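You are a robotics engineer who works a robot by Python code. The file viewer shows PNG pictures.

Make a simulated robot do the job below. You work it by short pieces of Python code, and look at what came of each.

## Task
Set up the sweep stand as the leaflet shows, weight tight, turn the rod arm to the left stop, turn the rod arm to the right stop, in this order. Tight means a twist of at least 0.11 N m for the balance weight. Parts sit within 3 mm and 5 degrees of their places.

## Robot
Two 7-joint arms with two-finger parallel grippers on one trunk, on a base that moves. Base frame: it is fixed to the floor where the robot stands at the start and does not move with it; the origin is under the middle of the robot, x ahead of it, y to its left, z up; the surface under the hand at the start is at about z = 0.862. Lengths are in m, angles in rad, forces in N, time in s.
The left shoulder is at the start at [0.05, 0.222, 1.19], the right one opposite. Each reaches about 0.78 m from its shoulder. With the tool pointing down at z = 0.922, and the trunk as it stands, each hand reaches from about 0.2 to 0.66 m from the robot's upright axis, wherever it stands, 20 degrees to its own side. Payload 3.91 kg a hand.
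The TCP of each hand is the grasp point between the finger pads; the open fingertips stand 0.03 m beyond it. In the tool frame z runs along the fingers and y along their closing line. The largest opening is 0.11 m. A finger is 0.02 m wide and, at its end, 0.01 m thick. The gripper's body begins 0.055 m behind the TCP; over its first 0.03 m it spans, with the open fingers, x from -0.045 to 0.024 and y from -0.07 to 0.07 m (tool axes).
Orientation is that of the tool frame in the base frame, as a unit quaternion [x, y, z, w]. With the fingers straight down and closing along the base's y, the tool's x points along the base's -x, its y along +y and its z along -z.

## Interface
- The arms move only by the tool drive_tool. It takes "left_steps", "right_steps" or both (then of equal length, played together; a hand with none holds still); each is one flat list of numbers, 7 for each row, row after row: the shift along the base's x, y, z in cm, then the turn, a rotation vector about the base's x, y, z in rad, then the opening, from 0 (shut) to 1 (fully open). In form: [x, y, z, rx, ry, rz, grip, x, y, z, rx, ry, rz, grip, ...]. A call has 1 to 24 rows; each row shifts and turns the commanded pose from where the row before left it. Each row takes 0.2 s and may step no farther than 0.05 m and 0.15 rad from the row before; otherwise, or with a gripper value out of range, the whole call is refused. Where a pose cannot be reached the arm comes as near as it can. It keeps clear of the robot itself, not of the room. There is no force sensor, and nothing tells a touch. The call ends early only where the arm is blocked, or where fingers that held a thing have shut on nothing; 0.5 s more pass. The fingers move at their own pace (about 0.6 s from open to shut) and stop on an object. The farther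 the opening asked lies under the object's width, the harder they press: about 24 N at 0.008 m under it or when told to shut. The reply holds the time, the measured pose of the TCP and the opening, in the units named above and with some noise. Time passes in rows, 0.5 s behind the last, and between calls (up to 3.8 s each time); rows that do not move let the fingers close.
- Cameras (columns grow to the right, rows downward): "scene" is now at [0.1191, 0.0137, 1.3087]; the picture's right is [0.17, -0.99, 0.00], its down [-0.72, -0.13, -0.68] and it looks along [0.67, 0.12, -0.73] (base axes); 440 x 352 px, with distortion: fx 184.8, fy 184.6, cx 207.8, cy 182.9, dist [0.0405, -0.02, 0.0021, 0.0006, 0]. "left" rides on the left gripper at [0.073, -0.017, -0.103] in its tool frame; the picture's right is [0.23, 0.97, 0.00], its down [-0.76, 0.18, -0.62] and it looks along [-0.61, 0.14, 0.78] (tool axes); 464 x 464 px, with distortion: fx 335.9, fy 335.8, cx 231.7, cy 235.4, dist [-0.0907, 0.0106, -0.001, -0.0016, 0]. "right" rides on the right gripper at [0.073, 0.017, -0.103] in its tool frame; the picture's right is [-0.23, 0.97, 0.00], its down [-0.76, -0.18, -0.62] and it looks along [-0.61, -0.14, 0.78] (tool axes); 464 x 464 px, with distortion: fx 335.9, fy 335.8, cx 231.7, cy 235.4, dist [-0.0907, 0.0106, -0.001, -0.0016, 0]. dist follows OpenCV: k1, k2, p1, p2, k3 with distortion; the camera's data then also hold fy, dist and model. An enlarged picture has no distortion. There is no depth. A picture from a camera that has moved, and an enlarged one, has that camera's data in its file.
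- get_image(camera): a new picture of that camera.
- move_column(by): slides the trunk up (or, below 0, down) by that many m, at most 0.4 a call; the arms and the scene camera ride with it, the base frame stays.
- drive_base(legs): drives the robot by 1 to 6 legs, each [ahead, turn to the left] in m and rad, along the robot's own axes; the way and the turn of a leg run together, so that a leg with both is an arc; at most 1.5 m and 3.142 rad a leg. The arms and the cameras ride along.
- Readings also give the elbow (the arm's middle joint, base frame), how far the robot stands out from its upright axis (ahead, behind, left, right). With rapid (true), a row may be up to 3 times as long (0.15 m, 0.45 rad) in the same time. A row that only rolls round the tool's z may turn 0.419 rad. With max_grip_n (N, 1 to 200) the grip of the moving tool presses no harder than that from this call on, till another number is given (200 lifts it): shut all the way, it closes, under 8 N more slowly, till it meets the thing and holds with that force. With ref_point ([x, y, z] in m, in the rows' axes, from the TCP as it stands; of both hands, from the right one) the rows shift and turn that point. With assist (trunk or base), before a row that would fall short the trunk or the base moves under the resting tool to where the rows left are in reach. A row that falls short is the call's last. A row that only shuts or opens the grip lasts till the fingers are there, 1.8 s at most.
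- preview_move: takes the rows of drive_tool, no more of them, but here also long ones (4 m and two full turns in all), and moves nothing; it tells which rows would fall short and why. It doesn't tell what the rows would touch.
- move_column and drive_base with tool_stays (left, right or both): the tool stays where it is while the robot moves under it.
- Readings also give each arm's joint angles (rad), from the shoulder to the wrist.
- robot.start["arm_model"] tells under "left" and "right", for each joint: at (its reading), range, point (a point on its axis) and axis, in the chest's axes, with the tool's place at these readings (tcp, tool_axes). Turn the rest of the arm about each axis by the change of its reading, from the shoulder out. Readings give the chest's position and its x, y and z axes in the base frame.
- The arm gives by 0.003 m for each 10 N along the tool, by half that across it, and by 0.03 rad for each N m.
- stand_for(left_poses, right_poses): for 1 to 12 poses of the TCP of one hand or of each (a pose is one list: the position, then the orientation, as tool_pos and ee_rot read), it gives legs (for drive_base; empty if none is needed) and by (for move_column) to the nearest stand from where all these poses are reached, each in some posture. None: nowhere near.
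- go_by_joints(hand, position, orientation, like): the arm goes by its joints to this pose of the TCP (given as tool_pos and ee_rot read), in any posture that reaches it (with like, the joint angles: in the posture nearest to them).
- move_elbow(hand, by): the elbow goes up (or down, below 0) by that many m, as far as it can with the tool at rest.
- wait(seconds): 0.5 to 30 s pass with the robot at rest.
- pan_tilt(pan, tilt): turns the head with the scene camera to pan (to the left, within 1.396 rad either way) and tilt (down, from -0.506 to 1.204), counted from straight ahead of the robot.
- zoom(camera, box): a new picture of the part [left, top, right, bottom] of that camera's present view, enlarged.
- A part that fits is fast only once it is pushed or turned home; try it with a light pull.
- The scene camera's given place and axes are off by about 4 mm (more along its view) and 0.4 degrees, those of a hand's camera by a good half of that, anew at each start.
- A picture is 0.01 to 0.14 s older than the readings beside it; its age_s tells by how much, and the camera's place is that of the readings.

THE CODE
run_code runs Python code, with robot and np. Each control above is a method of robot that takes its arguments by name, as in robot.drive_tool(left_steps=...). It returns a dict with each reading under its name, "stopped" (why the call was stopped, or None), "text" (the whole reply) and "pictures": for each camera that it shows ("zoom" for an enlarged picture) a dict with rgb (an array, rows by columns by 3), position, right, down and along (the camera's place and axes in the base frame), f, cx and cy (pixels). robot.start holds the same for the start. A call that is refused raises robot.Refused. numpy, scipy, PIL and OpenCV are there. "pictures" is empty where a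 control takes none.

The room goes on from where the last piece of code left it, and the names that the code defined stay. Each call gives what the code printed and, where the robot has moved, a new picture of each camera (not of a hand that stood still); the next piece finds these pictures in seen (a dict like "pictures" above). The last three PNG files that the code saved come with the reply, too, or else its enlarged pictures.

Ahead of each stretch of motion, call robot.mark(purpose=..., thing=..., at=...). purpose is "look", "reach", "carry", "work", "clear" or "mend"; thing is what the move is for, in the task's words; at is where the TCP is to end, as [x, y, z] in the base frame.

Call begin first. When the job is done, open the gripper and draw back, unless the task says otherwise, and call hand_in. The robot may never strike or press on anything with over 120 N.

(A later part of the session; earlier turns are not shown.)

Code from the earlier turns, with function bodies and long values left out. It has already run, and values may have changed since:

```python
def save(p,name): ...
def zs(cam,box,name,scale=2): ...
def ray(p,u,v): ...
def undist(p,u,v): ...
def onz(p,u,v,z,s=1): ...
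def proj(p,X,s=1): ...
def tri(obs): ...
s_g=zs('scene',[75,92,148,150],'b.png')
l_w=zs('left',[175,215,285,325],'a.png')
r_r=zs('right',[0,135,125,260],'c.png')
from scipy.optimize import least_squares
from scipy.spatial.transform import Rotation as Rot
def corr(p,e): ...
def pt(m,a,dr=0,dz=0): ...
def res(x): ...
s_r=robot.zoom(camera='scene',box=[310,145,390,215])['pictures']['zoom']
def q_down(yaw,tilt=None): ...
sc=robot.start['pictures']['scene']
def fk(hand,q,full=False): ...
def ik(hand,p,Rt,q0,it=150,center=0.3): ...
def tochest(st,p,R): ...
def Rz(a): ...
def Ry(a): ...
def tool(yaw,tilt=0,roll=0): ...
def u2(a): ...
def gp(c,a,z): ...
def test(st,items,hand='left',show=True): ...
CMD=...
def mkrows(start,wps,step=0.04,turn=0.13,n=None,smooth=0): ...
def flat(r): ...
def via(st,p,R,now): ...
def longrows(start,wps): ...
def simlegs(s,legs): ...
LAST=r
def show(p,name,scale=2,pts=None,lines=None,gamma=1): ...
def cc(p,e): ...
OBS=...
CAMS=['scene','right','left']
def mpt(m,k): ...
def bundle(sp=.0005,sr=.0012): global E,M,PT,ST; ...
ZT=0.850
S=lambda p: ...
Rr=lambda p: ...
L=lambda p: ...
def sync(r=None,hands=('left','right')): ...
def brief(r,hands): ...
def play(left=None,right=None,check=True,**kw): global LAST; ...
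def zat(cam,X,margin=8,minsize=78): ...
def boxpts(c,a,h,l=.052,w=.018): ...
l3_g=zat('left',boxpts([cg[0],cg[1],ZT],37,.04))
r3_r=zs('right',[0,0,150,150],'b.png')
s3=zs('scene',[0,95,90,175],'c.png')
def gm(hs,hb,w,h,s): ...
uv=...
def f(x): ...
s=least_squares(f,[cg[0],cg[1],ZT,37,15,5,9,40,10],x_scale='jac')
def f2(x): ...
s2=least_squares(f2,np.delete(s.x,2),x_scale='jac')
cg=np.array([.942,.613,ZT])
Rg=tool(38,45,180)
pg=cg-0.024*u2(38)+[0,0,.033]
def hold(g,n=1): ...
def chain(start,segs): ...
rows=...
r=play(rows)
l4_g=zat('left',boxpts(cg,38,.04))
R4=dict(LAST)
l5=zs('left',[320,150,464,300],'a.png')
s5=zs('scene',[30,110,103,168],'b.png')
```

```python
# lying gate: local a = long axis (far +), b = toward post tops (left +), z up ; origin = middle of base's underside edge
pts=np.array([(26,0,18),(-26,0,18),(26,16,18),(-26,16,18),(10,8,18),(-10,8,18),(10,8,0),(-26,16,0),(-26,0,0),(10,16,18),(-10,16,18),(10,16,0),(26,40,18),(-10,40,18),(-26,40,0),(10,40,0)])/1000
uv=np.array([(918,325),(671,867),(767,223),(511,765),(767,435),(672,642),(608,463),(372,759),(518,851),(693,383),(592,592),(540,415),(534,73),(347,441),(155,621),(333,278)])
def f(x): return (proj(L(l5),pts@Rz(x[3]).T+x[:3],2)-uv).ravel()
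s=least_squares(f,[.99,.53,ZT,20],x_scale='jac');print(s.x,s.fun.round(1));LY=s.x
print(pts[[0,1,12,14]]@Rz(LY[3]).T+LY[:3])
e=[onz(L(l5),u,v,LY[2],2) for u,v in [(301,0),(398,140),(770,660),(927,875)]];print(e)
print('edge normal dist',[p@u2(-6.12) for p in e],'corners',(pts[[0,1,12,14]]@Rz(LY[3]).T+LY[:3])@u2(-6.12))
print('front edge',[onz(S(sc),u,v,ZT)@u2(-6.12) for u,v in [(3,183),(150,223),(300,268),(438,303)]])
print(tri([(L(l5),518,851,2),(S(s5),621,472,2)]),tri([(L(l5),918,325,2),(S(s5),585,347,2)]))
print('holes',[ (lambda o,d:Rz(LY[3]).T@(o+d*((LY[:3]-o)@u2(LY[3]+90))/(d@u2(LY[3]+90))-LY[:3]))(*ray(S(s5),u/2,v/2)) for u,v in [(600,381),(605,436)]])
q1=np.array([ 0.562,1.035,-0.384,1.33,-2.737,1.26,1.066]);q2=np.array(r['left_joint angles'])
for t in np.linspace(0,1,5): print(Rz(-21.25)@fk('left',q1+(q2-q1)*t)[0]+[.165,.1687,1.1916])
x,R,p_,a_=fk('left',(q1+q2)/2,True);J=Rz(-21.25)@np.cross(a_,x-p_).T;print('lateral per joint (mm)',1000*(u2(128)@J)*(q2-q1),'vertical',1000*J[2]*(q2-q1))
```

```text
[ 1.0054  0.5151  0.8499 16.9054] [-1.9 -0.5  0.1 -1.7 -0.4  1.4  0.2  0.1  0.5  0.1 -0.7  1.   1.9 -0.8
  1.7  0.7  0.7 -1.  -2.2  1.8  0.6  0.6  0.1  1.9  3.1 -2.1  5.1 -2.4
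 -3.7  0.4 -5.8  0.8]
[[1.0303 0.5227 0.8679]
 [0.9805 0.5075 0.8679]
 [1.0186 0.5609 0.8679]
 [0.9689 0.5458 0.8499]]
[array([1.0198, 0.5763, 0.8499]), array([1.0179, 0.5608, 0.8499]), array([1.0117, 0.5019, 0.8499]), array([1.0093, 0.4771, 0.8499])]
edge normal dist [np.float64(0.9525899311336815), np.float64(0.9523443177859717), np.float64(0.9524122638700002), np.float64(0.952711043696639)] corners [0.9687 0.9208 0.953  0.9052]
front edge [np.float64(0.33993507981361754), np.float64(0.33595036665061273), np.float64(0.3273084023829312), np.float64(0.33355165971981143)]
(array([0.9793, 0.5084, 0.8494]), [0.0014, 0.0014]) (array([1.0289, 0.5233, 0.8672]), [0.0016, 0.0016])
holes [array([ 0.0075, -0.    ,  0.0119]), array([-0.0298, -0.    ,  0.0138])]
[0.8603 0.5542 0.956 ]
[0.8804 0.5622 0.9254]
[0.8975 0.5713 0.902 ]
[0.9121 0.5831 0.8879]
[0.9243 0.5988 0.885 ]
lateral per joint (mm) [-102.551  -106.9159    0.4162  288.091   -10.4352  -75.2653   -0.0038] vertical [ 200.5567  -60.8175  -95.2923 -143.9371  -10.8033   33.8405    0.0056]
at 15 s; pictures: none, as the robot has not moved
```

```python
def ly(a,b,z): return LY[:3]+Rz(LY[3])@np.array([a,b,z])/1000
th=45;Ra=tool(LY[3],th,180)
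sn,cs=np.sin(np.radians(th)),np.cos(np.radians(th))
pa=ly(-16+10*cs-30*sn,20,2.5+10*sn+30*cs);print(pa)
for d in(0,0.02,0.04,0.06):
    r=robot.stand_for(left_poses=[list(np.r_[pa+d*u2(17),Rot.from_matrix(Ra).as_quat()])]);print(d,r['legs'],r['by'])
for st in[(.165,.1687,-.371,1.09),(.165,.1687,-.63,1.19),(.165,.1687,-.72,1.19)]: test(st,[('lying',pa,Ra)])
```

```text
[0.9707 0.5255 0.8807]
0 [[0.0, -1.25], [-0.2372, 0.0], [0.0, 0.726]] -0.1
0.02 [[0.0, -1.25], [-0.2372, 0.0], [0.0, 0.726]] -0.2
0.04 [[0.0, -1.25], [-0.2372, 0.0], [0.0, 0.726]] -0.2
0.06 [[0.0, -1.25], [-0.2372, 0.0], [0.0, 0.726]] -0.1
lying          [ 1.58  0.87 -2.07  0.62 -1.61  0.6   0.64] err 0.000 marg 0.50 wrist [ 0.52  0.54 -0.07] elb [ 0.25  0.44 -0.01] ext 0.570
lying          [ 0.86  1.23 -1.22  0.73  1.11 -0.51 -2.38] err 0.000 marg 0.62 wrist [ 0.36  0.66 -0.18] elb [ 0.14  0.5  -0.07] ext 0.561
lying          [ 0.38  1.32 -0.66  0.81  1.05 -0.52 -2.4 ] err 0.000 marg 0.61 wrist [ 0.3   0.69 -0.18] elb [ 0.1   0.51 -0.07] ext 0.554
at 15 s; pictures: scene
```

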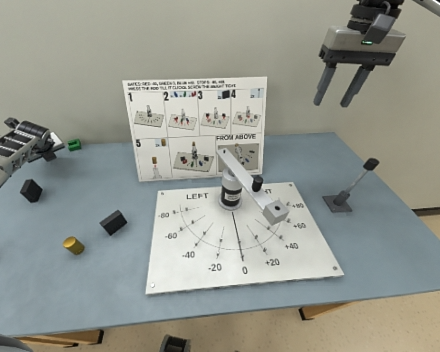

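```python
for p in ([0.82,0.3,0.92],[0.85,0.3,0.92],[0.87,0.3,0.92],[0.78,0.05,1.0],[0.81,0.05,1.0],[0.85,0.05,1.0],[0.88,0.05,1.0]):
    r=robot.stand_for(left_poses=[list(np.r_[p,q_down(1.5)])]); print(p,r['legs'],r['by'],None if r['legs'] is None else simlegs([.1658,.1692,-.372],r['legs']))
```

```text
[0.82, 0.3, 0.92] [[0.0, -0.262]] -0.1 [ 0.1658  0.1692 -0.634 ]
[0.85, 0.3, 0.92] [[0.0, -0.262]] -0.1 [ 0.1658  0.1692 -0.634 ]
[0.87, 0.3, 0.92] [[0.0, -1.25], [-0.2372, 0.0], [0.0, 0.202]] -0.1 [ 0.1779  0.4061 -1.42  ]
[0.78, 0.05, 1.0] [[0.0, -1.571], [0.075, 0.0], [0.0, 1.047]] 0.0 [ 0.1385  0.0993 -0.896 ]
[0.81, 0.05, 1.0] [[0.0, -1.571], [0.075, 0.0], [0.0, 1.047]] 0.0 [ 0.1385  0.0993 -0.896 ]
[0.85, 0.05, 1.0] [[0.0, -1.571], [0.075, 0.0], [0.0, 0.524]] 0.0 [ 0.1385  0.0993 -1.419 ]
[0.88, 0.05, 1.0] [[0.0, -1.571], [0.075, 0.0], [0.0, 0.524]] 0.0 [ 0.1385  0.0993 -1.419 ]
at 15 s; pictures: scene
```

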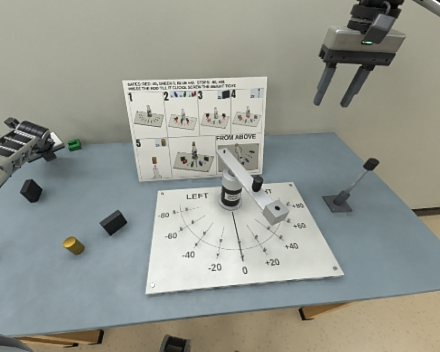

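```python
th=50;Ra=tool(LY[3],th,180)
sn,cs=np.sin(np.radians(th)),np.cos(np.radians(th))
pa=ly(-16+10*cs-30*sn,20,2.5+10*sn+30*cs);print(pa)
ph=pa+[0,0,.05]-0.015*u2(17)
rows=mkrows(CMD['left'],[(CMD['left'][0]+[0,-.005,.04],tool(33,46,180),.3),(ph,Ra,.63)],n=8,smooth=2)
robot.mark(purpose='mend',thing='green gate',at=list(pa))
r=play(rows)
r=robot.drive_base(legs=[[0,-0.262]],tool_stays='left');LAST=r;brief(r,['left']);print(r['robot x, y, heading'])
show(L(robot.get_image(camera='left')['pictures']['left']),'a.png',pts=pts@Rz(LY[3]).T+LY[:3])
```

```text
[0.9684 0.5248 0.8793]
t 16.9 stopped None chest [0.1649, 0.1688, 1.1916]
left [0.9536 0.5204 0.929 ] d(mm) [-0.5  0.  -0.3] drot [-0.001  0.     0.001] open 0.069 q [ 0.951  0.901 -0.829  0.806 -2.517  0.726  0.71 ] elb [0.5283 0.5027 1.0856]
t 19.9 stopped None chest [0.1649, 0.1687, 1.1916]
left [0.9543 0.5233 0.9295] d(mm) [0.2 2.9 0.2] drot [-0.001 -0.002 -0.003] open 0.069 q [ 0.489  1.398 -0.766  1.077 -2.339  0.599  1.028] elb [0.5404 0.5275 1.1382]
[0.1642, 0.1688, -0.629]
at 20 s; pictures: scene, right, left, a.png
```

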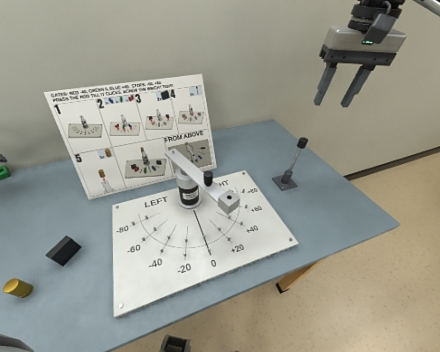

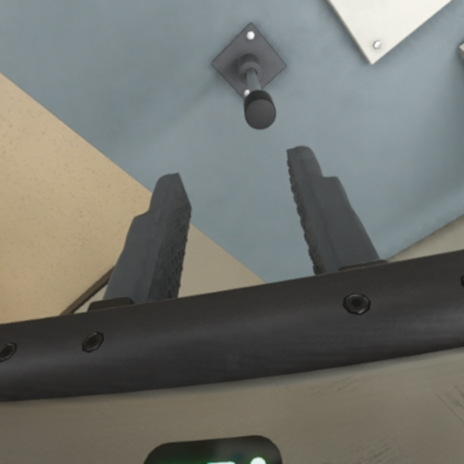

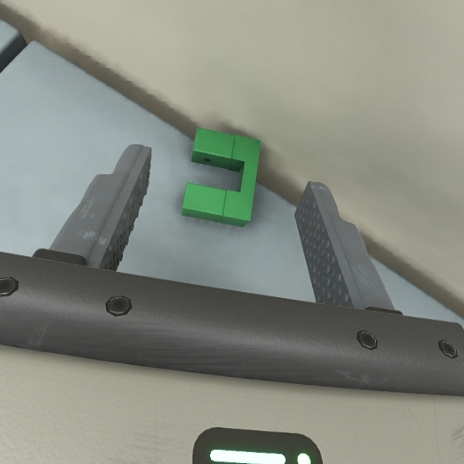

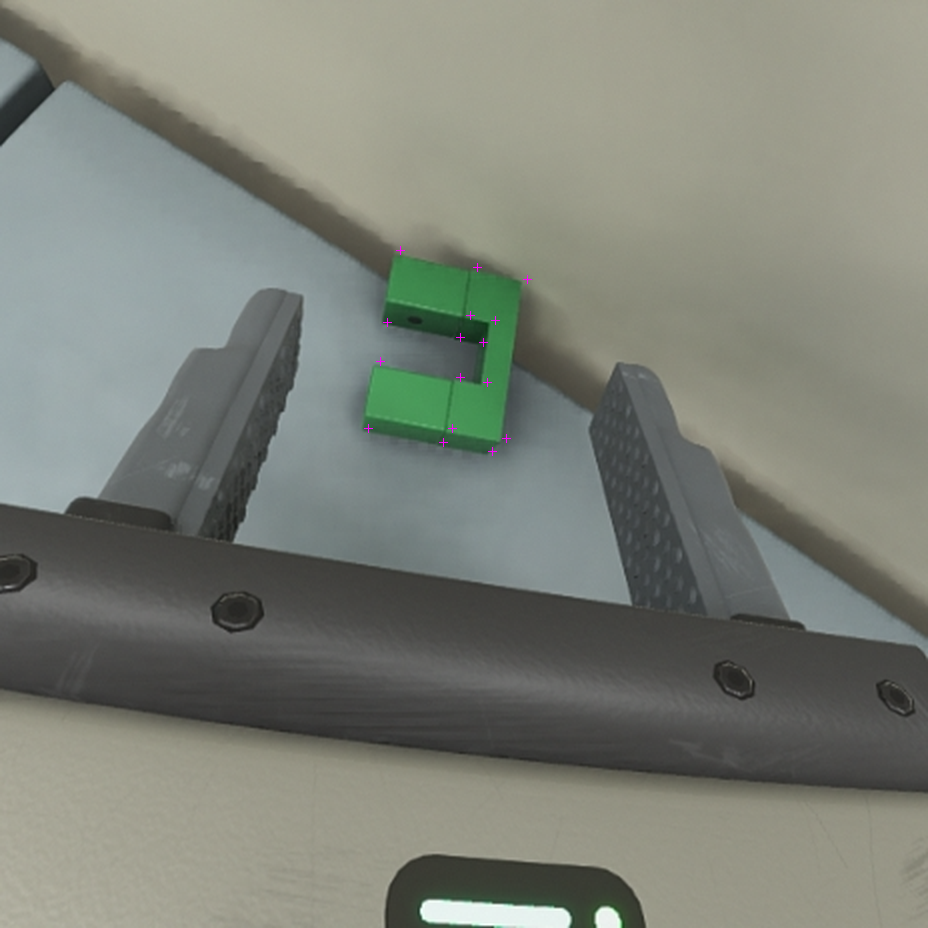

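```python
l6=zat('left',pts@Rz(LY[3]).T+LY[:3]);show(L(l6),'a.png')
r6=zs('right',[200,15,320,135],'b.png')
def toolpose(r,h): return np.array(r[h+'_tool_pos']),Rot.from_quat(r[h+'_ee_rot']).as_matrix()
p_,R_=toolpose(R4,'left')
for q in(l4_g,L(l4_g)):
  for u,v in[(488,455),(492,700),(452,445),(527,461),(290,616),(684,691),(322,614),(618,662)]:
    o,d=ray(q,u/2-.25,v/2-.25);o=R_.T@(o-p_);d=R_.T@d;print((1000*(o+d*(0.01-o[0])/d[0])).round(1),end=' ')
  print(o)
```

```text
[10.  -0.4 29.5] [10.  -0.3 -4.4] [10.  -3.3 29.9] [10.   2.7 29.8] [ 10.  -13.7   0.8] [10.  12.9  1.1] [ 10.  -11.7   1.8] [10.   8.4  3.1] [ 0.074  -0.0162 -0.1017]
[10.   2.2 32.6] [10.   2.3 -2.4] [10.  -0.8 33. ] [10.   5.4 33. ] [ 10.  -11.6   3. ] [10.  15.9  3.3] [10.  -9.5  4. ] [10.  11.3  5.3] [ 0.0763 -0.0142 -0.103 ]
at 20 s; pictures: a.png, b.png
```

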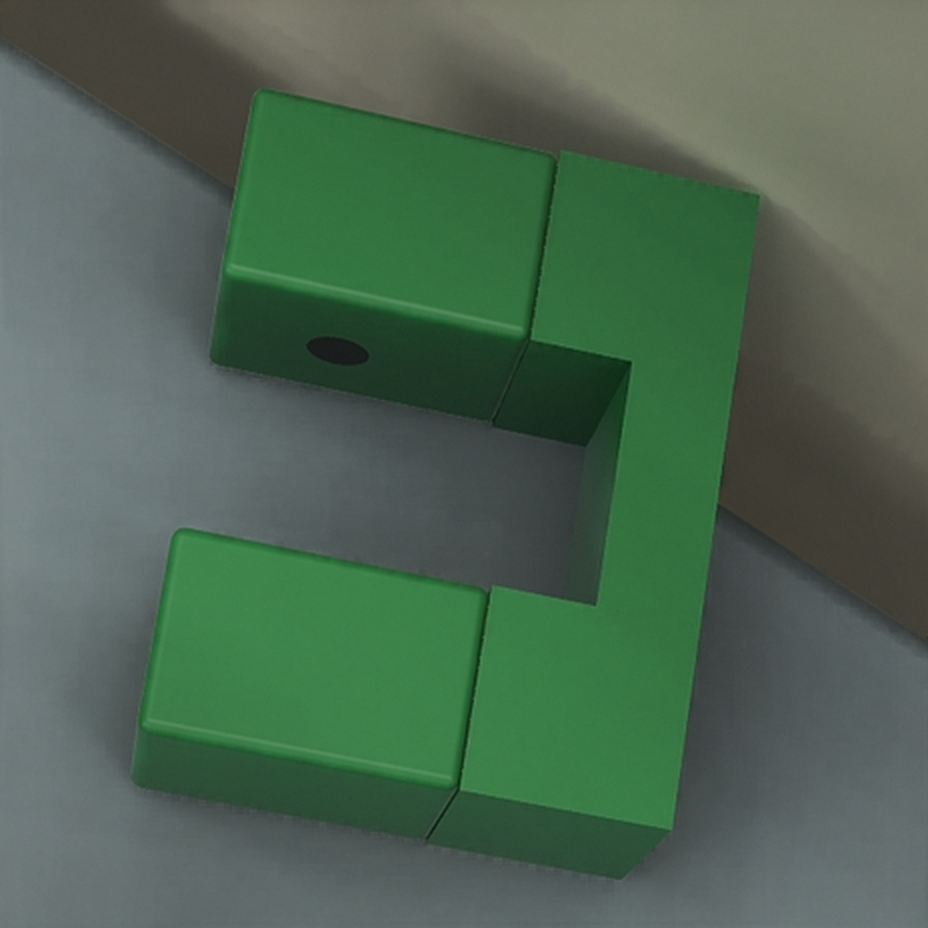

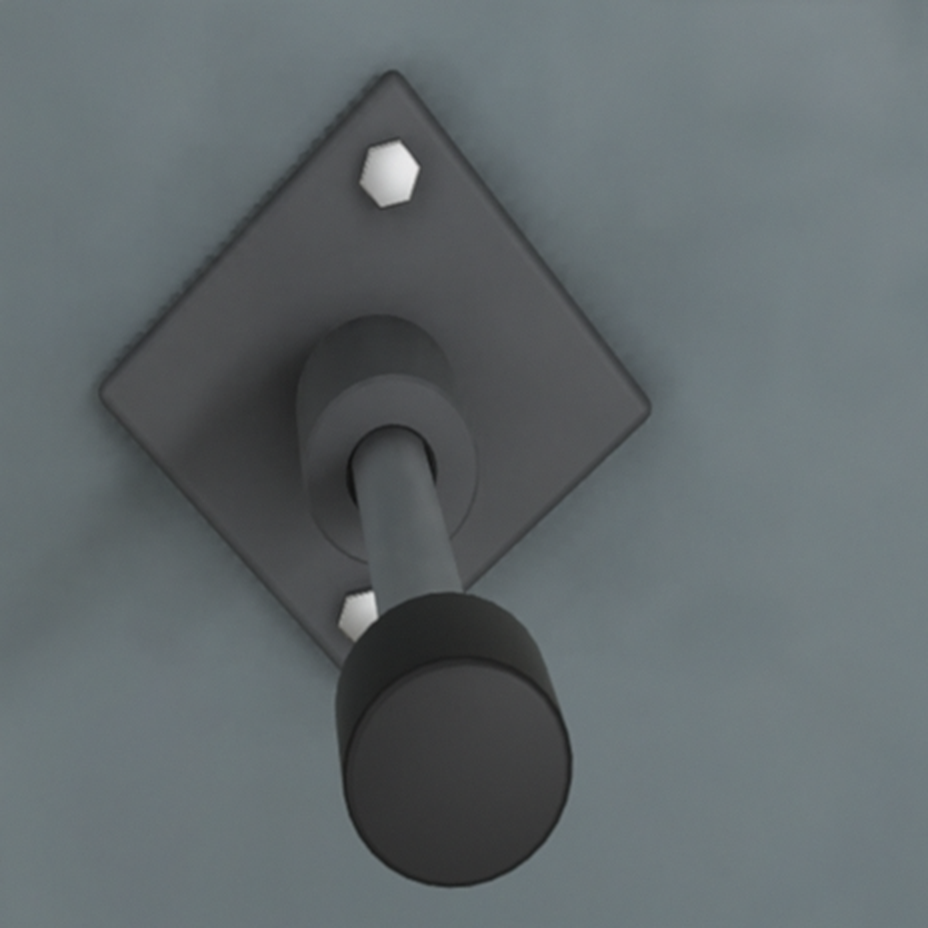

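```python
uv5=uv.copy()
uv6=np.array([(760,195),(671,829),(561,150),(460,791),(630,361),(596,605),(587,446),(426,843),(623,880),(531,341),(492,585),(493,427),(255,85),(176,525),(130,785),(209,362)])
def pnp(p,P,uv,x0,s=2):
    f=lambda x:(proj(p,Rot.from_euler('ZYX',x[3:],degrees=True).apply(P)+x[:3],s)-uv).ravel()
    so=least_squares(f,x0,x_scale='jac');return so.x,np.sqrt(np.mean(so.fun**2))
for q,w in((L(l5),uv5),(L(l6),uv6),(l5,uv5),(l6,uv6)): print(pnp(q,pts,w,np.r_[LY,0,0]))
for q,rr_ in((l_w,robot.start),(l4_g,R4),(l6,LAST)):
    p_,R_=toolpose(rr_,'left');print(R_.T@(q['position']-p_),R_.T@q['right'],R_.T@q['along'])
```

```text
(array([ 1.0056,  0.515 ,  0.8498, 16.9627, -0.2668, -0.2457]), np.float64(1.891033195391983))
(array([ 1.0038,  0.516 ,  0.8498, 16.7833, -0.4734, -0.3013]), np.float64(1.5515257468170465))
(array([ 1.0039,  0.5163,  0.8473, 16.9992, -0.3128, -0.1924]), np.float64(1.8914083231292018))
(array([ 1.0029,  0.518 ,  0.8474, 16.8215, -0.5351, -0.2732]), np.float64(1.5504948948467236))
[ 0.0722 -0.0172 -0.1021] [ 0.2272  0.9738 -0.0008] [-0.6064  0.1421  0.7824]
[ 0.074  -0.0162 -0.1017] [ 0.2276  0.9738 -0.0021] [-0.608   0.1437  0.7808]
[ 0.0732 -0.0179 -0.1029] [ 0.2281  0.9737 -0.0011] [-0.6078  0.1433  0.7811]
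at 20 s; pictures: none, as the robot has not moved
```

```python
LY=np.array([1.0035,0.5172,0.8497,16.85]);Ra=tool(LY[3],th,180);pa=ly(-16+10*cs-30*sn,20,2.0+10*sn+30*cs)
MOUNT={'left':(np.array([.0731,-.017,-.1023]),),'right':(np.array([.0731,.017,-.1023]),)}
def camtool(h,p=None):
    p=p or robot.get_image(camera=h)['pictures'][h];sg=1 if h=='left' else -1
    al=np.array([-.6072,.1420*sg,.7818]);al/=np.linalg.norm(al);ri=np.array([.2275*sg,.9738,0]);ri-=al*(ri@al);ri/=np.linalg.norm(ri)
    Bm=np.array([ri,np.cross(al,ri),al]).T;q=cc(p,np.zeros(6));B=np.array([q['right'],q['down'],q['along']]).T
    R=B@Bm.T;return p['position']-R@MOUNT[h][0],R
def sync(hands=('left','right')):
    for h in hands:
        p1,R1=camtool(h);p2,R2=toolpose(LAST,h)
        CMD[h][0]=(p1+p2)/2;CMD[h][1]=Rot.from_matrix([R1,R2]).mean().as_matrix()
sync()
rows=mkrows(CMD['left'],[(pa+[0,0,.022],Ra,.63),(pa,Ra,.63)],n=9,smooth=1)
r=play(rows)
print(camtool('left')[0]-CMD['left'][0])
```

```text
t 22.1 stopped None chest [0.1649, 0.1688, 1.1916]
left [0.9671 0.5263 0.8778] d(mm) [ 0.6 -0.6 -0.8] drot [-0.001 -0.002 -0.002] open 0.069 q [ 0.538  1.223 -0.771  0.834 -2.367  0.497  0.918] elb [0.5578 0.5011 1.1008]
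[ 0.0004 -0.0008 -0.0006]
at 22 s; pictures: scene, left
```

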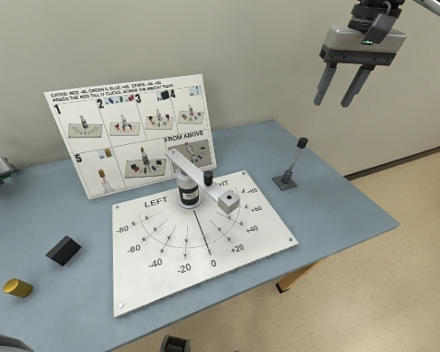

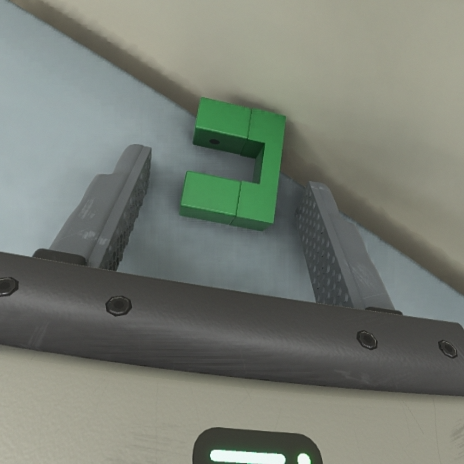

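```python
r=play(hold(0),max_grip_n=15)
```

```text
t 23.5 stopped None chest [0.1649, 0.1688, 1.1916]
left [0.9658 0.5266 0.8787] d(mm) [-0.7 -0.3  0.1] drot [-0.001 -0.002 -0.002] open 0.0395 q [ 0.539  1.225 -0.77   0.838 -2.367  0.499  0.92 ] elb [0.556  0.4982 1.1012]
at 24 s; pictures: scene, left
```

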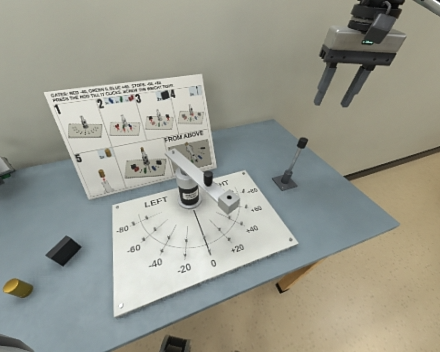

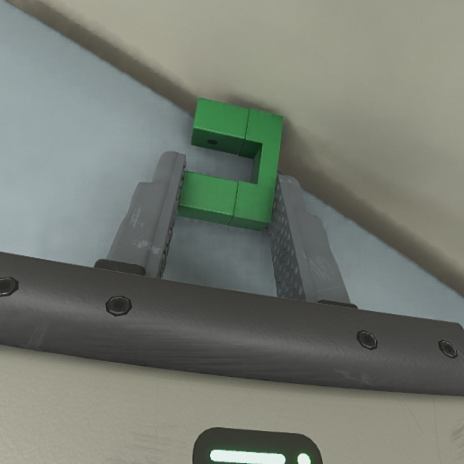

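```python
def grid(x,y,z,d=0.008):
    g=[np.linspace(a,b,max(2,int(np.ceil((b-a)/d))+1)) for a,b in(x,y,z)]
    return np.stack(np.meshgrid(*g),-1).reshape(-1,3)
def handpts(g,h='left'):
    o=g*0.055;sg=-1 if h=='left' else 1
    D={'finger':np.vstack([grid((-.01,.01),(o,o+.01),(0,.03),.005),grid((-.012,.012),(o,o+.016),(-.055,0.003),.006)])}
    D['finger']=np.vstack([D['finger'],D['finger']*[1,-1,1]])
    D['body']=np.vstack([grid((-.024,.024),(-.07,.07),(-.105,-.055)),grid((-.047,-.02),(-.022,.022),(-.11,-.055))])
    D['cam']=grid((.052,.112),(sg*.017-.022,sg*.017+.022),(-.15,-.088))
    w=grid((-.06,.06),(-.06,.06),(-.24,-.105),.015);D['wrist']=w[np.hypot(w[:,0],w[:,1])<=np.where(w[:,2]>-.15,.046,.061)]
    return D
ARM=20.;YAW=np.degrees(M[3])
OBST={'table':([.64,.1,.80],YAW,(.62,2.5,.05)),'plate':([.51,.012,ZT],YAW,(.31,.44,.012)),'column':([M[0],M[1],.862],0,(.055,.055,.135)),
'arm':(pt(M,20,-.12,.132),YAW+20,(.21,.03,.01)),'block':(pt(M,20,0,.128),YAW+20,(.032,.032,.03)),'handle':(pt(M,20,-.065,.14),YAW+20,(.02,.02,.035)),
'weight':([.541,.412,ZT],0,(.028,.028,.045)),'stop1':([.586,.327,ZT],-51,(.052,.018,.05)),'stop2':([.75,.583,ZT],5,(.052,.018,.05)),
'red':([.551,.636,ZT],-39.5,(.052,.018,.04)),'blue':([.472,.673,ZT],17,(.052,.018,.04)),'rod':([.541,-.313,ZT],0,(.024,.024,.17)),'wall':(u2(YAW)*1.02+[0,0,.5],YAW,(.1,3,2))}
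for k in range(6): OBST['leaflet%d'%k]=(np.array([.724,.068,ZT+k*.045])+u2(YAW)*(.025*k+.05),YAW,(.1,.43,.045))
def dist(P,ob):
    c,a,s=ob;s=np.array(s);q=(P-np.array(c)-[0,0,s[2]/2])@Rz(a);d=np.abs(q)-s/2
    return (np.linalg.norm(np.maximum(d,0),axis=1)+np.minimum(d.max(1),0)).min()
def clear(rows,h='left',start=None,gmin=0,held=None,lim=0.03,skip=()):
    p,R,g=start or CMD[h];best={}
    for i,w in enumerate(rows):
        for k in range(2):
            p=p+w[:3]/200;R=Rot.from_rotvec(w[3:6]/2).as_matrix()@R
            D=handpts(max(gmin,w[6]),h)
            if held is not None: D['held']=held
            for n,P in D.items():
                P=P@R.T+p
                for o,ob in OBST.items():
                    if o in skip: continue
                    d=dist(P,ob)
                    if d<best.get((n,o),(lim,))[0]: best[n,o]=(d,i+1)
    print('clear:',{k:(round(v[0]*1000),v[1]) for k,v in best.items()})
grel=(CMD['left'][1].T@(LY[:3]-CMD['left'][0]))
h1=45;Rs=tool(h1,th,180);c2=np.array([.70,.46,LY[2]]);org=c2-0.02*u2(h1+90);ps=org-Rs@grel;print(ps)
p0=CMD['left'][0]
rows=chain(CMD['left'],[([(p0+[0,0,.02]-.012*u2(10),Ra,0)],dict(n=3)),([(p0+[-.05,-.02,.05],Ra,0),(ps+[0.02,0,.05],Rs,0),(ps+[0,0,.025],Rs,0)],dict(step=.024,smooth=1)),([(ps+[0,0,.004],Rs,0)],dict(n=4))])
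clear(rows,gmin=.36);print(len(rows))
ph=52;Rr2=tool(h1-90,ph,180);pr=org+.0345*u2(h1+90)+[0,0,.0284]
rows2=mkrows([ps,Rs,.6],[(ps+[0,0,.045],Rs,.7),(pr+[0,0,.045],Rr2,.75),(pr,Rr2,.75)]);clear(rows2,start=[ps,Rs,.6])
print(robot.preview_move(left_steps=flat(longrows(CMD['left'],[(p0+[-.05,-.02,.05],Ra,0),(ps+[0,0,.05],Rs,0),(ps,Rs,0),(ps+[0,0,.045],Rs,.7),(pr+[0,0,.045],Rr2,.75),(pr,Rr2,.75)])))['text'])
```

```text
[0.677  0.437  0.8786]
clear: {('finger', 'table'): (5, 1), ('finger', 'wall'): (28, 1), ('body', 'stop1'): (24, 21), ('wrist', 'stop1'): (27, 21), ('body', 'weight'): (28, 21)}
21
clear: {('finger', 'table'): (2, 15), ('body', 'table'): (25, 15), ('body', 'stop2'): (27, 15)}
left hand would fall short: row 5, 6 (row 5: joint 5 at its end (1 is at the shoulder); short by 0.03 m and 1.309 rad; another posture of the arm reaches the last pose; with assist the robot looks for a place from which the rows are in reach)
at 24 s; pictures: scene
```

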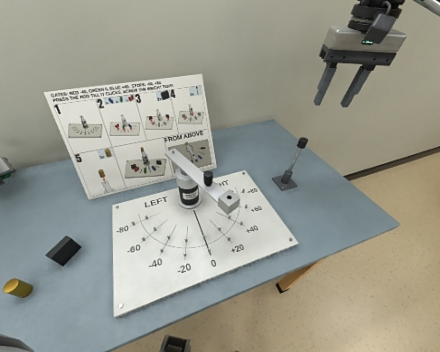

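```python
for tm in(40,30,20):
    wl=[(p0+[-.05,-.02,.05],Ra,0),(ps+[0,0,.05],Rs,0),(ps,Rs,0),(ps+[0,0,.04],Rs,.7),((ps+pr)/2+[0.01,0,.06],tool(h1-45,tm,180),.75),(pr+[0,0,.045],Rr2,.75),(pr,Rr2,.75)]
    print(tm,robot.preview_move(left_steps=flat(longrows(CMD['left'],wl)))['text'])
NOW=(.1649,.1688,-.63,1.1916)
def track(rows,st=None,h='left',q=None,start=None,every=1,center=0.3):
    st=st or NOW;p,R,_=start or CMD[h];q=np.array(LAST[h+'_joint angles'] if q is None else q)
    for i,w in enumerate(rows):
        n=int(np.ceil(max(np.linalg.norm(w[:3])/3,np.linalg.norm(w[3:6])/.15,1)))
        for k in range(n):
            p=p+w[:3]/100/n;R=Rot.from_rotvec(w[3:6]/n).as_matrix()@R
            q,e,m=ik(h,*tochest(st,p,R),q,it=18,center=center)
        pts_=fk(h,q,True)[2]
        if (i+1)%every==0: print(i+1,q.round(2),'err %.3f ext %.3f'%(e,np.linalg.norm(pts_[5]-pts_[1])),'elb',(Rz(np.degrees(st[2]))@pts_[3]+[st[0],st[1],st[3]]).round(2))
    return q
track(longrows(CMD['left'],wl))
```

```text
40 every row is in reach
30 every row is in reach
20 every row is in reach
1 [ 0.32  1.53 -0.77  1.33 -2.47  0.63  1.36] err 0.000 ext 0.485 elb [0.53 0.55 1.17]
2 [ 0.18  1.74 -0.89  2.3  -2.64  1.54  2.42] err 0.000 ext 0.277 elb [0.52 0.55 1.23]
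3 [ 0.11  1.59 -0.92  2.18 -2.77  1.54  2.44] err 0.000 ext 0.305 elb [0.52 0.55 1.18]
4 [ 0.13  1.71 -0.87  2.28 -2.67  1.54  2.43] err 0.000 ext 0.282 elb [0.52 0.55 1.22]
5 [-0.22  2.34 -0.92  2.08 -2.04  0.09  1.49] err 0.000 ext 0.330 elb [0.51 0.47 1.38]
6 [ 0.85  2.08 -1.84  1.83 -2.52 -0.48  0.74] err 0.000 ext 0.388 elb [0.41 0.6  1.27]
7 [ 0.95  1.96 -2.01  1.74 -2.38 -0.5   0.56] err 0.000 ext 0.408 elb [0.43 0.6  1.24]
at 24 s; pictures: scene
```

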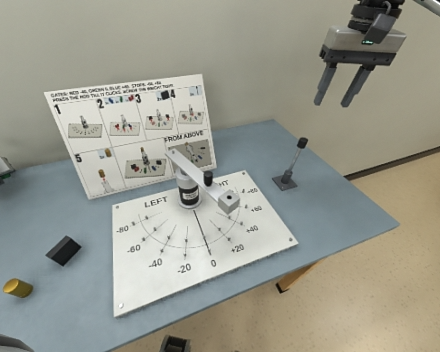

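```python
def regrasp_plan(c2,h1,ph=50):
    Rs=tool(h1,th,180);org=np.array([c2[0],c2[1],LY[2]])-0.02*u2(h1+90);ps=org-Rs@grel
    Rr2=tool(h1-90,ph,180);pr=org+.0345*u2(h1+90)+[0,0,.029]
    return [(p0+[-.05,-.02,.05],Ra,0),(ps+[0,0,.05],Rs,0),(ps,Rs,0),(ps+[0,0,.04],Rs,.7),((ps+pr)/2+[0.01,0,.055],tool(h1-45,40,180),.75),(pr+[0,0,.045],Rr2,.75),(pr,Rr2,.75)]
for z,c2,h1 in[(1.09,(.70,.46),45),(1.09,(.80,.45),50),(1.1916,(.80,.45),50),(1.1916,(.84,.43),45)]:
    print(z,c2,h1);rows=longrows(CMD['left'],regrasp_plan(c2,h1));track(rows,st=NOW[:3]+(z,));clear(rows,gmin=.36)
```

```text
1.09 (0.7, 0.46) 45
1 [ 0.48  1.7  -0.75  1.44 -2.22  0.76  1.14] err 0.000 ext 0.466 elb [0.51 0.56 1.12]
2 [ 0.5   1.97 -0.88  2.43 -2.35  1.56  2.22] err 0.000 ext 0.242 elb [0.47 0.57 1.19]
3 [ 0.4   1.86 -0.95  2.38 -2.51  1.56  2.32] err 0.000 ext 0.255 elb [0.49 0.56 1.16]
4 [ 0.45  1.96 -0.88  2.42 -2.38  1.55  2.25] err 0.000 ext 0.243 elb [0.48 0.56 1.18]
5 [ 0.55  2.41 -1.2   2.32 -2.32  0.4   1.48] err 0.000 ext 0.271 elb [0.38 0.55 1.27]
6 [ 0.48  2.35 -1.48  1.96 -2.52 -0.58  0.96] err 0.000 ext 0.360 elb [0.4  0.55 1.26]
7 [ 0.53  2.23 -1.57  1.92 -2.44 -0.54  0.8 ] err 0.000 ext 0.368 elb [0.42 0.57 1.23]
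clear: {('finger', 'table'): (2, 3), ('body', 'table'): (28, 3), ('body', 'weight'): (25, 3), ('body', 'stop1'): (21, 3), ('wrist', 'stop1'): (24, 3), ('body', 'stop2'): (27, 7)}
1.09 (0.8, 0.45) 50
1 [ 0.48  1.7  -0.75  1.44 -2.22  0.76  1.14] err 0.000 ext 0.466 elb [0.51 0.56 1.12]
2 [ 0.49  1.59 -0.64  1.99 -2.43  1.74  1.91] err 0.000 ext 0.352 elb [0.53 0.55 1.09]
3 [ 0.43  1.54 -0.71  1.95 -2.52  1.67  1.99] err 0.000 ext 0.361 elb [0.53 0.55 1.08]
4 [ 0.48  1.58 -0.66  1.99 -2.45  1.72  1.93] err 0.000 ext 0.353 elb [0.53 0.55 1.09]
5 [ 0.49  2.08 -0.92  1.98 -2.03  0.65  1.23] err 0.000 ext 0.355 elb [0.45 0.56 1.21]
6 [ 1.33  2.05 -1.6   1.7  -0.87  0.58 -0.83] err 0.000 ext 0.416 elb [0.4  0.61 1.12]
7 [ 1.4   2.01 -1.78  1.67 -0.8   0.49 -0.95] err 0.000 ext 0.423 elb [0.41 0.61 1.1 ]
clear: {('finger', 'table'): (2, 3), ('body', 'table'): (28, 3), ('body', 'leaflet1'): (28, 3), ('body', 'stop2'): (18, 7)}
1.1916 (0.8, 0.45) 50
1 [ 0.32  1.53 -0.77  1.33 -2.47  0.63  1.36] err 0.000 ext 0.485 elb [0.53 0.55 1.17]
2 [ 0.36  1.45 -0.76  1.88 -2.62  1.61  2.05] err 0.000 ext 0.377 elb [0.53 0.54 1.15]
3 [ 0.36  1.36 -0.85  1.79 -2.7   1.54  2.11] err 0.000 ext 0.398 elb [0.54 0.53 1.12]
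4 [ 0.43  1.44 -0.85  1.87 -2.62  1.59  2.07] err 0.000 ext 0.381 elb [0.54 0.54 1.15]
5 [ 0.31  1.89 -1.    1.91 -2.49  0.57  1.62] err 0.000 ext 0.372 elb [0.5  0.56 1.27]
6 [ 0.54  1.88 -1.43  1.59 -2.59 -0.38  1.04] err 0.000 ext 0.439 elb [0.48 0.57 1.25]
7 [ 0.58  1.76 -1.53  1.5  -2.44 -0.4   0.86] err 0.000 ext 0.456 elb [0.49 0.57 1.22]
clear: {('finger', 'table'): (2, 3), ('body', 'table'): (28, 3), ('body', 'leaflet1'): (28, 3), ('body', 'stop2'): (18, 7)}
1.1916 (0.84, 0.43) 45
1 [ 0.32  1.53 -0.77  1.33 -2.47  0.63  1.36] err 0.000 ext 0.485 elb [0.53 0.55 1.17]
2 [ 0.45  1.35 -0.76  1.76 -2.68  1.55  1.89] err 0.000 ext 0.404 elb [0.54 0.52 1.13]
3 [ 0.48  1.29 -0.9   1.67 -2.74  1.47  1.97] err 0.000 ext 0.424 elb [0.55 0.51 1.11]
4 [ 0.57  1.36 -0.93  1.74 -2.66  1.52  1.94] err 0.000 ext 0.407 elb [0.55 0.52 1.13]
5 [ 0.47  1.74 -1.01  1.75 -2.29  0.6   1.25] err 0.000 ext 0.405 elb [0.51 0.56 1.23]
6 [-0.37  1.91 -0.73  1.4  -2.27 -0.6   0.92] err 0.000 ext 0.473 elb [0.54 0.52 1.27]
7 [-0.52  1.75 -0.52  1.31 -2.4  -0.55  0.93] err 0.000 ext 0.489 elb [0.54 0.54 1.22]
clear: {('finger', 'table'): (2, 3), ('body', 'leaflet2'): (13, 2), ('body', 'leaflet3'): (27, 2), ('body', 'leaflet1'): (13, 3), ('body', 'table'): (28, 3), ('wrist', 'leaflet1'): (28, 3), ('wrist', 'leaflet2'): (23, 3)}
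at 24 s; pictures: none, as the robot has not moved
```

```python
h1=50;c2=(.78,.45);plan=regrasp_plan(c2,h1);ps,Rs=plan[2][:2]
rows=chain(CMD['left'],[([(p0+[0,0,.02]-.012*u2(10),Ra,0)],dict(n=3)),([(p0+[-.05,-.02,.05],Ra,0),(ps+[0.015,0,.05],Rs,0),(ps+[0,0,.03],Rs,0)],dict(step=.02,turn=.07,smooth=1))])
clear(rows,gmin=.36);print(len(rows))
robot.mark(purpose='mend',thing='green gate',at=list(ps))
r=play(rows)
r=robot.move_column(by=-0.10,tool_stays='both');LAST=r;brief(r,['left','right'])
```

```text
clear: {('finger', 'table'): (5, 1), ('finger', 'wall'): (28, 1)}
16
t 27.2 stopped None chest [0.1649, 0.1688, 1.1916]
left [0.7601 0.4252 0.908 ] d(mm) [ 1.   0.1 -0.6] drot [0.001 0.003 0.001] open 0.0396 q [ 0.286  1.461 -0.773  1.932 -2.639  1.597  2.136] elb [0.5317 0.5413 1.1471]
t 29.2 stopped None chest [0.1655, 0.1667, 1.0883]
left [0.7598 0.4256 0.9071] d(mm) [ 0.7  0.5 -1.5] drot [ 0.     0.003 -0.001] open 0.0396 q [ 0.431  1.641 -0.682  2.066 -2.426  1.698  2.018] elb [0.5219 0.554  1.105 ]
right [ 0.5267 -0.3211  1.1499] d(mm) [ 1.6  1.2 -1. ] drot [ 0.001 -0.003  0.002] open 0.0458 q [ 2.019  0.009 -1.644  0.152 -1.428  2.004 -2.978] elb [ 0.3024 -0.1837  1.2147]
at 29 s; pictures: scene, left
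```

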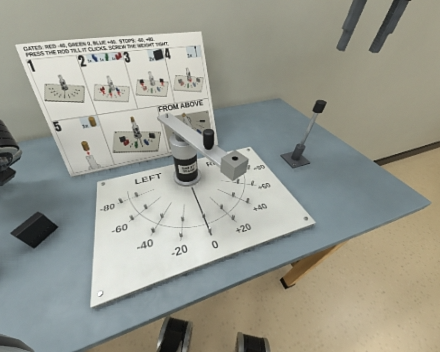

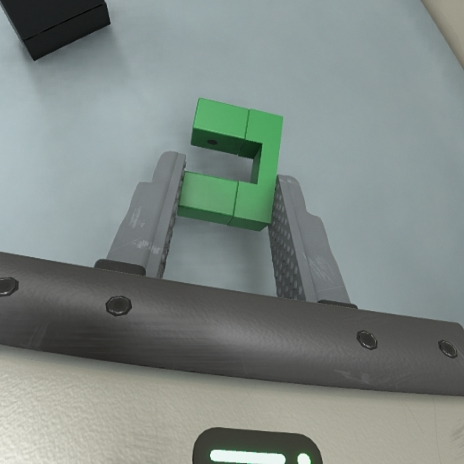

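```python
sync();NOW=(.1655,.1667,-.63,1.0883)
rows=np.vstack([chain(CMD['left'],[([(ps+[0,0,.006],Rs,0)],dict(n=3)),([(ps+[0,0,.0005],Rs,0)],dict(n=2))]),hold(0),hold(.65)])
r=play(rows)
pr,Rr2=plan[6][:2]
rows=chain(CMD['left'],[([(ps+[0,0,.03],Rs,.68)],dict(n=3)),([((ps+pr)/2+[0.0,0,.055],tool(h1-45,40,180),.75),(pr+[0,0,.04],Rr2,.75)],dict(turn=.12,smooth=1))])
clear(rows)
robot.mark(purpose='mend',thing='green gate',at=list(pr))
r=play(rows)
PL=pts@Rz(h1).T+(np.array([c2[0],c2[1],LY[2]])-0.02*u2(h1+90))
l7=zat('left',PL);show(L(l7),'a.png',pts=PL)
```

```text
t 30.8 stopped None chest [0.1654, 0.1666, 1.0885]
left [0.7589 0.4258 0.8798] d(mm) [-0.2  0.7  0.7] drot [-0.003 -0.006 -0.002] open 0.0714 q [ 0.387  1.602 -0.724  2.046 -2.491  1.662  2.077] elb [0.5233 0.5502 1.0941]
clear: {('finger', 'table'): (7, 1)}
t 34.7 stopped None chest [0.1654, 0.1666, 1.0888]
left [0.7687 0.4571 0.9188] d(mm) [-0.2 -2.2  0.1] drot [-0.003 -0.001 -0.001] open 0.0833 q [ 0.216  2.215 -1.213  1.784 -2.327 -0.52   0.991] elb [0.4644 0.5345 1.2536]
at 35 s; pictures: scene, left, a.png
```

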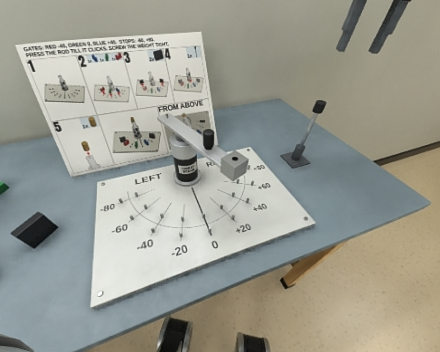

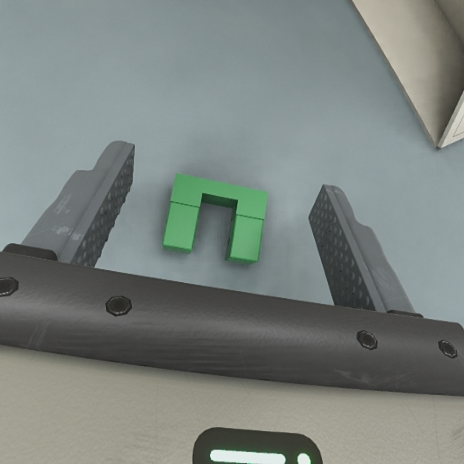

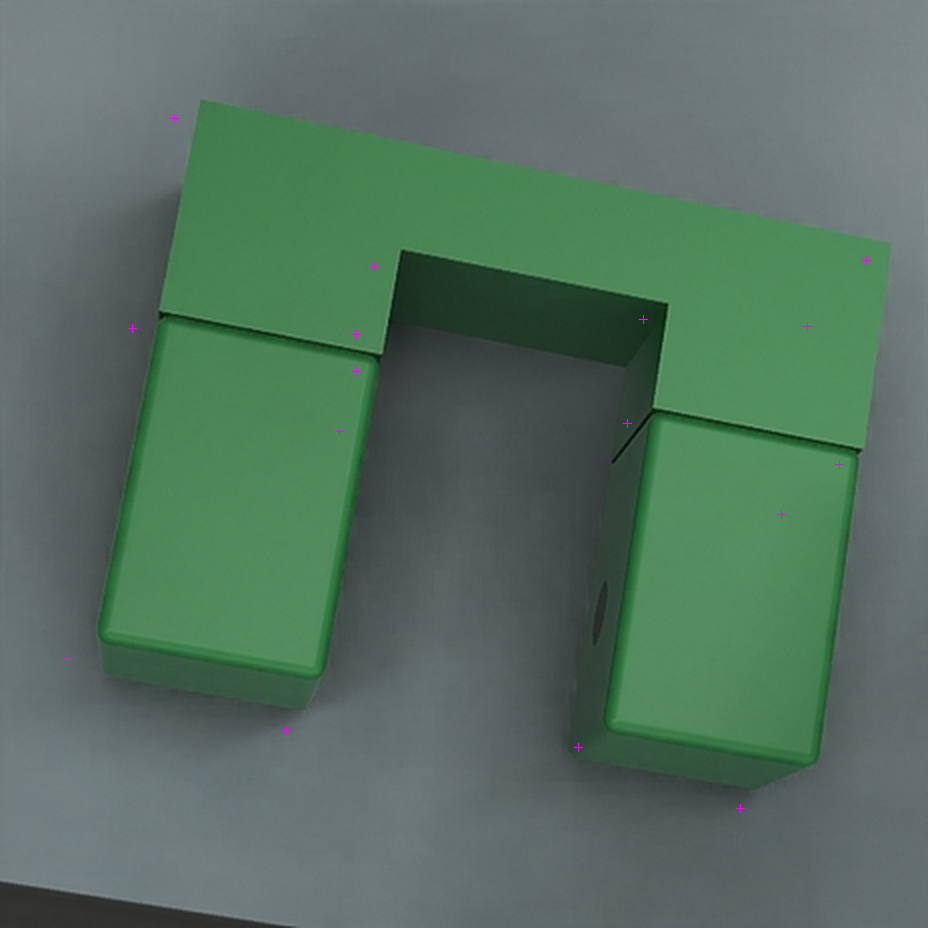

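```python
OBS+=[('left',4,l5,{'g%d'%i:tuple(uv5[i]) for i in(0,1,6,7,8,11)}),('left',6,l6,{'g%d'%i:tuple(uv6[i]) for i in(0,1,6,7,8,11)}),
('scene',1,s5,{'g8':(621,472),'g0':(585,347)}),('left',3,l3_g,{'ga':(323,797),'gb':(503,833)}),('scene',1,s3,{'ga':(479,593),'gb':(525,572)}),('scene',0,s_g,{'ga':(516,280),'gb':(560,271)}),
('right',3,r3_r,{'rodtop':(198,482),'hb':(646,97)}),('right',6,r6,{'rodtop':(459,774),'hb':(390,174),'holdtop':(392,471)}),('right',0,r_r,{'hb':(553,164)}),('scene',0,s_r,{'hb':(236,566)})]
p4,R4m=camtool('left',l4_g)
def fingery(e):
    out=[]
    for u,v in[(488,455),(492,700)]:
        o,d=ray(cc(l4_g,e),u/2-.25,v/2-.25);o=R4m.T@(o-p4);d=R4m.T@d;out.append(o+d*(0.01-o[0])/d[0])
    return np.array(out)
def bundle(sp=.0004,sr=.0008):
    global M,E,PT,ST
    names=sorted({k for o in OBS for k in o[3] if isinstance(k,str)});sts=sorted({(o[0],o[1]) for o in OBS})
    X0=[tri([(o[2],*o[3][n],2) for o in OBS if n in o[3]])[0] for n in names]
    def un(x): return x[:9],dict(zip(CAMS,x[9:27].reshape(3,6))),dict(zip(names,x[27:27+3*len(names)].reshape(-1,3))),dict(zip(sts,x[27+3*len(names):].reshape(-1,6)))
    def res(x):
        m,E,P,T=un(x);out=[]
        for c,s,p,d in OBS:
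            q=cc(p,E[c]+T[c,s]);X=[P[k] if isinstance(k,str) else mpt(m,k) for k in d]
            out.append((proj(q,X,2)-np.array(list(d.values()))).ravel()/1.0)
        for c,(a,b) in {'scene':(.0035,.005),'right':(.002,.003),'left':(.002,.003)}.items(): out+=[E[c][:3]/a,E[c][3:]/b]
        for t in T.values(): out+=[t[:3]/sp,t[3:]/sr]
        out.append([(m[4]-.15)/.0002,(m[2]-.862)/.001]);out.append(fingery(E['left'])[:,1]/.0005)
        zz=np.array([P[k][2] for k in('s1a','s1b','s2a','s2b','s2c','b1l','b2l','ga','gb','g6','g7','g8')]);out.append((zz-zz.mean())/.0004)
        return np.concatenate(out)
    x0=np.r_[M,np.ravel([E[c] for c in CAMS]),np.ravel(X0),np.zeros(6*len(sts))]
    s=least_squares(res,x0,x_scale='jac',max_nfev=8);M,E,PT,ST=un(s.x)
    print('M',M,'rms',np.std(s.fun));print(E);print(np.abs(np.array(list(ST.values()))).max(0),fingery(E['left']))
bundle()
print({k:v for k,v in PT.items()})
uv7=np.array([(201,99),(892,244),(159,311),(863,450),(401,250),(668,304),(383,354),(654,407),(612,462),(628,366)])
P7=np.array([(26,0,18),(-26,0,18),(26,16,18),(-26,16,18),(10,8,18),(-10,8,18),(10,16,18),(-10,16,18),(-10,16,0),(-10,8,0)])/1000
x7=pnp(L(l7),P7,uv7,[.795,.437,ZT,50,0,0]);print(x7)
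```

```text
M [ 0.6053  0.0025  0.8619 -0.1072  0.1499  0.018   0.0135 -0.0598  0.0279] rms 0.5980423043886307
{'scene': array([ 0.001 , -0.0055,  0.0034, -0.0062,  0.0026, -0.002 ]), 'right': array([-0.0019, -0.0001,  0.0015, -0.0004,  0.0024,  0.0036]), 'left': array([ 0.0017, -0.0004, -0.0014, -0.0022,  0.0007,  0.0007])}
[0.0007 0.0003 0.0002 0.0006 0.0006 0.0004] [[ 0.01    0.0001  0.029 ]
 [ 0.01    0.0002 -0.0051]]
{'b1': array([0.4459, 0.6722, 0.8892]), 'b1l': array([0.4454, 0.6726, 0.8497]), 'b2': array([0.4504, 0.6554, 0.8893]), 'b2l': array([0.4505, 0.6554, 0.8497]), 'b3': array([0.4657, 0.6603, 0.8889]), 'b5': array([0.4808, 0.6822, 0.8892]), 'boltBL': array([0.6715, 0.2015, 0.8643]), 'c1': array([ 0.4411, -0.0214,  1.0197]), 'c1low': array([ 0.4411, -0.0215,  0.9902]), 'c2': array([ 0.4487, -0.0522,  1.0195]), 'c3': array([ 0.478 , -0.0452,  1.0194]), 'c4': array([ 0.4702, -0.0144,  1.0196]), 'g0': array([1.0284, 0.5231, 0.8674]), 'g1': array([0.9785, 0.5083, 0.8679]), 'g11': array([1.0085, 0.5339, 0.8496]), 'g6': array([1.0108, 0.5262, 0.8494]), 'g7': array([0.9739, 0.5237, 0.8498]), 'g8': array([0.9787, 0.5081, 0.8495]), 'ga': array([0.9147, 0.6041, 0.8499]), 'gb': array([0.9259, 0.59  , 0.8497]), 'handle': array([ 0.5227, -0.0177,  1.0365]), 'hb': array([ 0.5228, -0.2896,  0.8574]), 'holdtop': array([ 0.5411, -0.3126,  0.8991]), 'hole': array([ 0.4594, -0.0332,  1.0196]), 'rodtop': array([ 0.5413, -0.3125,  1.0208]), 's1a': array([0.5638, 0.3411, 0.8497]), 's1b': array([0.5962, 0.3006, 0.8498]), 's1c': array([0.5785, 0.3523, 0.8479]), 's2a': array([0.7239, 0.5886, 0.8498]), 's2b': array([0.7256, 0.5709, 0.8496]), 's2c': array([0.7772, 0.5753, 0.8497]), 'studtop': array([0.6609, 0.0163, 1.0123]), 'wtop': array([0.5416, 0.4116, 0.8942])}
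(array([ 0.7954,  0.4354,  0.8494, 49.6986,  0.269 , -0.5263]), np.float64(0.7476744049162366))
at 35 s; pictures: none, as the robot has not moved
```

```python
ZT=0.8498;YAW=np.degrees(M[3])
org=np.array([.7954,.4354,ZT]);h1=49.7;Rr2=tool(h1-90,50,180);pr=org+.034*u2(h1+90)+[0,0,.0287]
sync(['left'])
rows=mkrows(CMD['left'],[(pr+[0,0,.02],Rr2,.73),(pr,Rr2,.73)],n=7)
r=play(rows)
def colmask(p,col):
    a=np.asarray(p['rgb']).astype(int);i={'red':0,'green':1,'blue':2}[col];o=[k for k in range(3) if k!=i]
    return (a[...,i]>1.3*a[...,o[0]]+4)&(a[...,i]>1.3*a[...,o[1]]+4)
p=r['pictures']['left'];m=colmask(p,'green');ys,xs=np.nonzero(m);ex=proj(L(p),np.array([(a,b,z) for a in(-26,26) for b in(0,40) for z in(0,18)])/1000@Rz(h1).T+org)
dd=np.r_[xs.min(),ys.min(),xs.max(),np.percentile(ys[ys<400],99.9)]-np.r_[ex.min(0),ex.max(0)];print(dd)
if np.abs(dd[:2]).max()<8: r=play(hold(0),max_grip_n=24)
```

```text
t 36.5 stopped None chest [0.1654, 0.1681, 1.0905]
left [0.7694 0.4584 0.8793] d(mm) [-0.1  1.   0.8] drot [0.002 0.004 0.001] open 0.0806 q [ 0.236  2.105 -1.246  1.742 -2.307 -0.485  0.904] elb [0.4713 0.5477 1.2242]
Traceback (most recent call last):
  File "code41", line 10, in <module>
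    p=r['pictures']['left'];m=colmask(p,'green');ys,xs=np.nonzero(m);ex=proj(L(p),np.array([(a,b,z) for a in(-26,26) for b in(0,40) for z in(0,18)])/1000@Rz(h1).T+org)
      ~~~~~~~~~~~~~^^^^^^^^
KeyError: 'left'
at 37 s; pictures: scene, left
```

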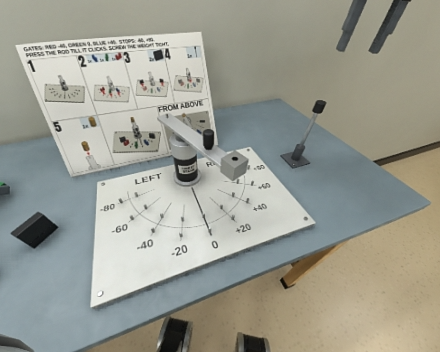

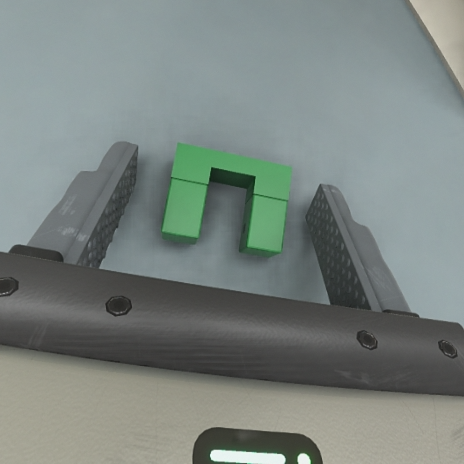

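```python
r=play(hold(0),max_grip_n=24)
PL=pts@Rz(h1).T+org
l8=zat('left',PL,margin=12);show(L(l8),'a.png',pts=PL)
```

```text
t 37.6 stopped None chest [0.1653, 0.1681, 1.0905]
left [0.7691 0.4583 0.879 ] d(mm) [-0.4  0.9  0.5] drot [0.002 0.004 0.001] open 0.0514 q [ 0.236  2.105 -1.246  1.744 -2.306 -0.485  0.904] elb [0.4713 0.5477 1.2242]
at 38 s; pictures: scene, left, a.png
```

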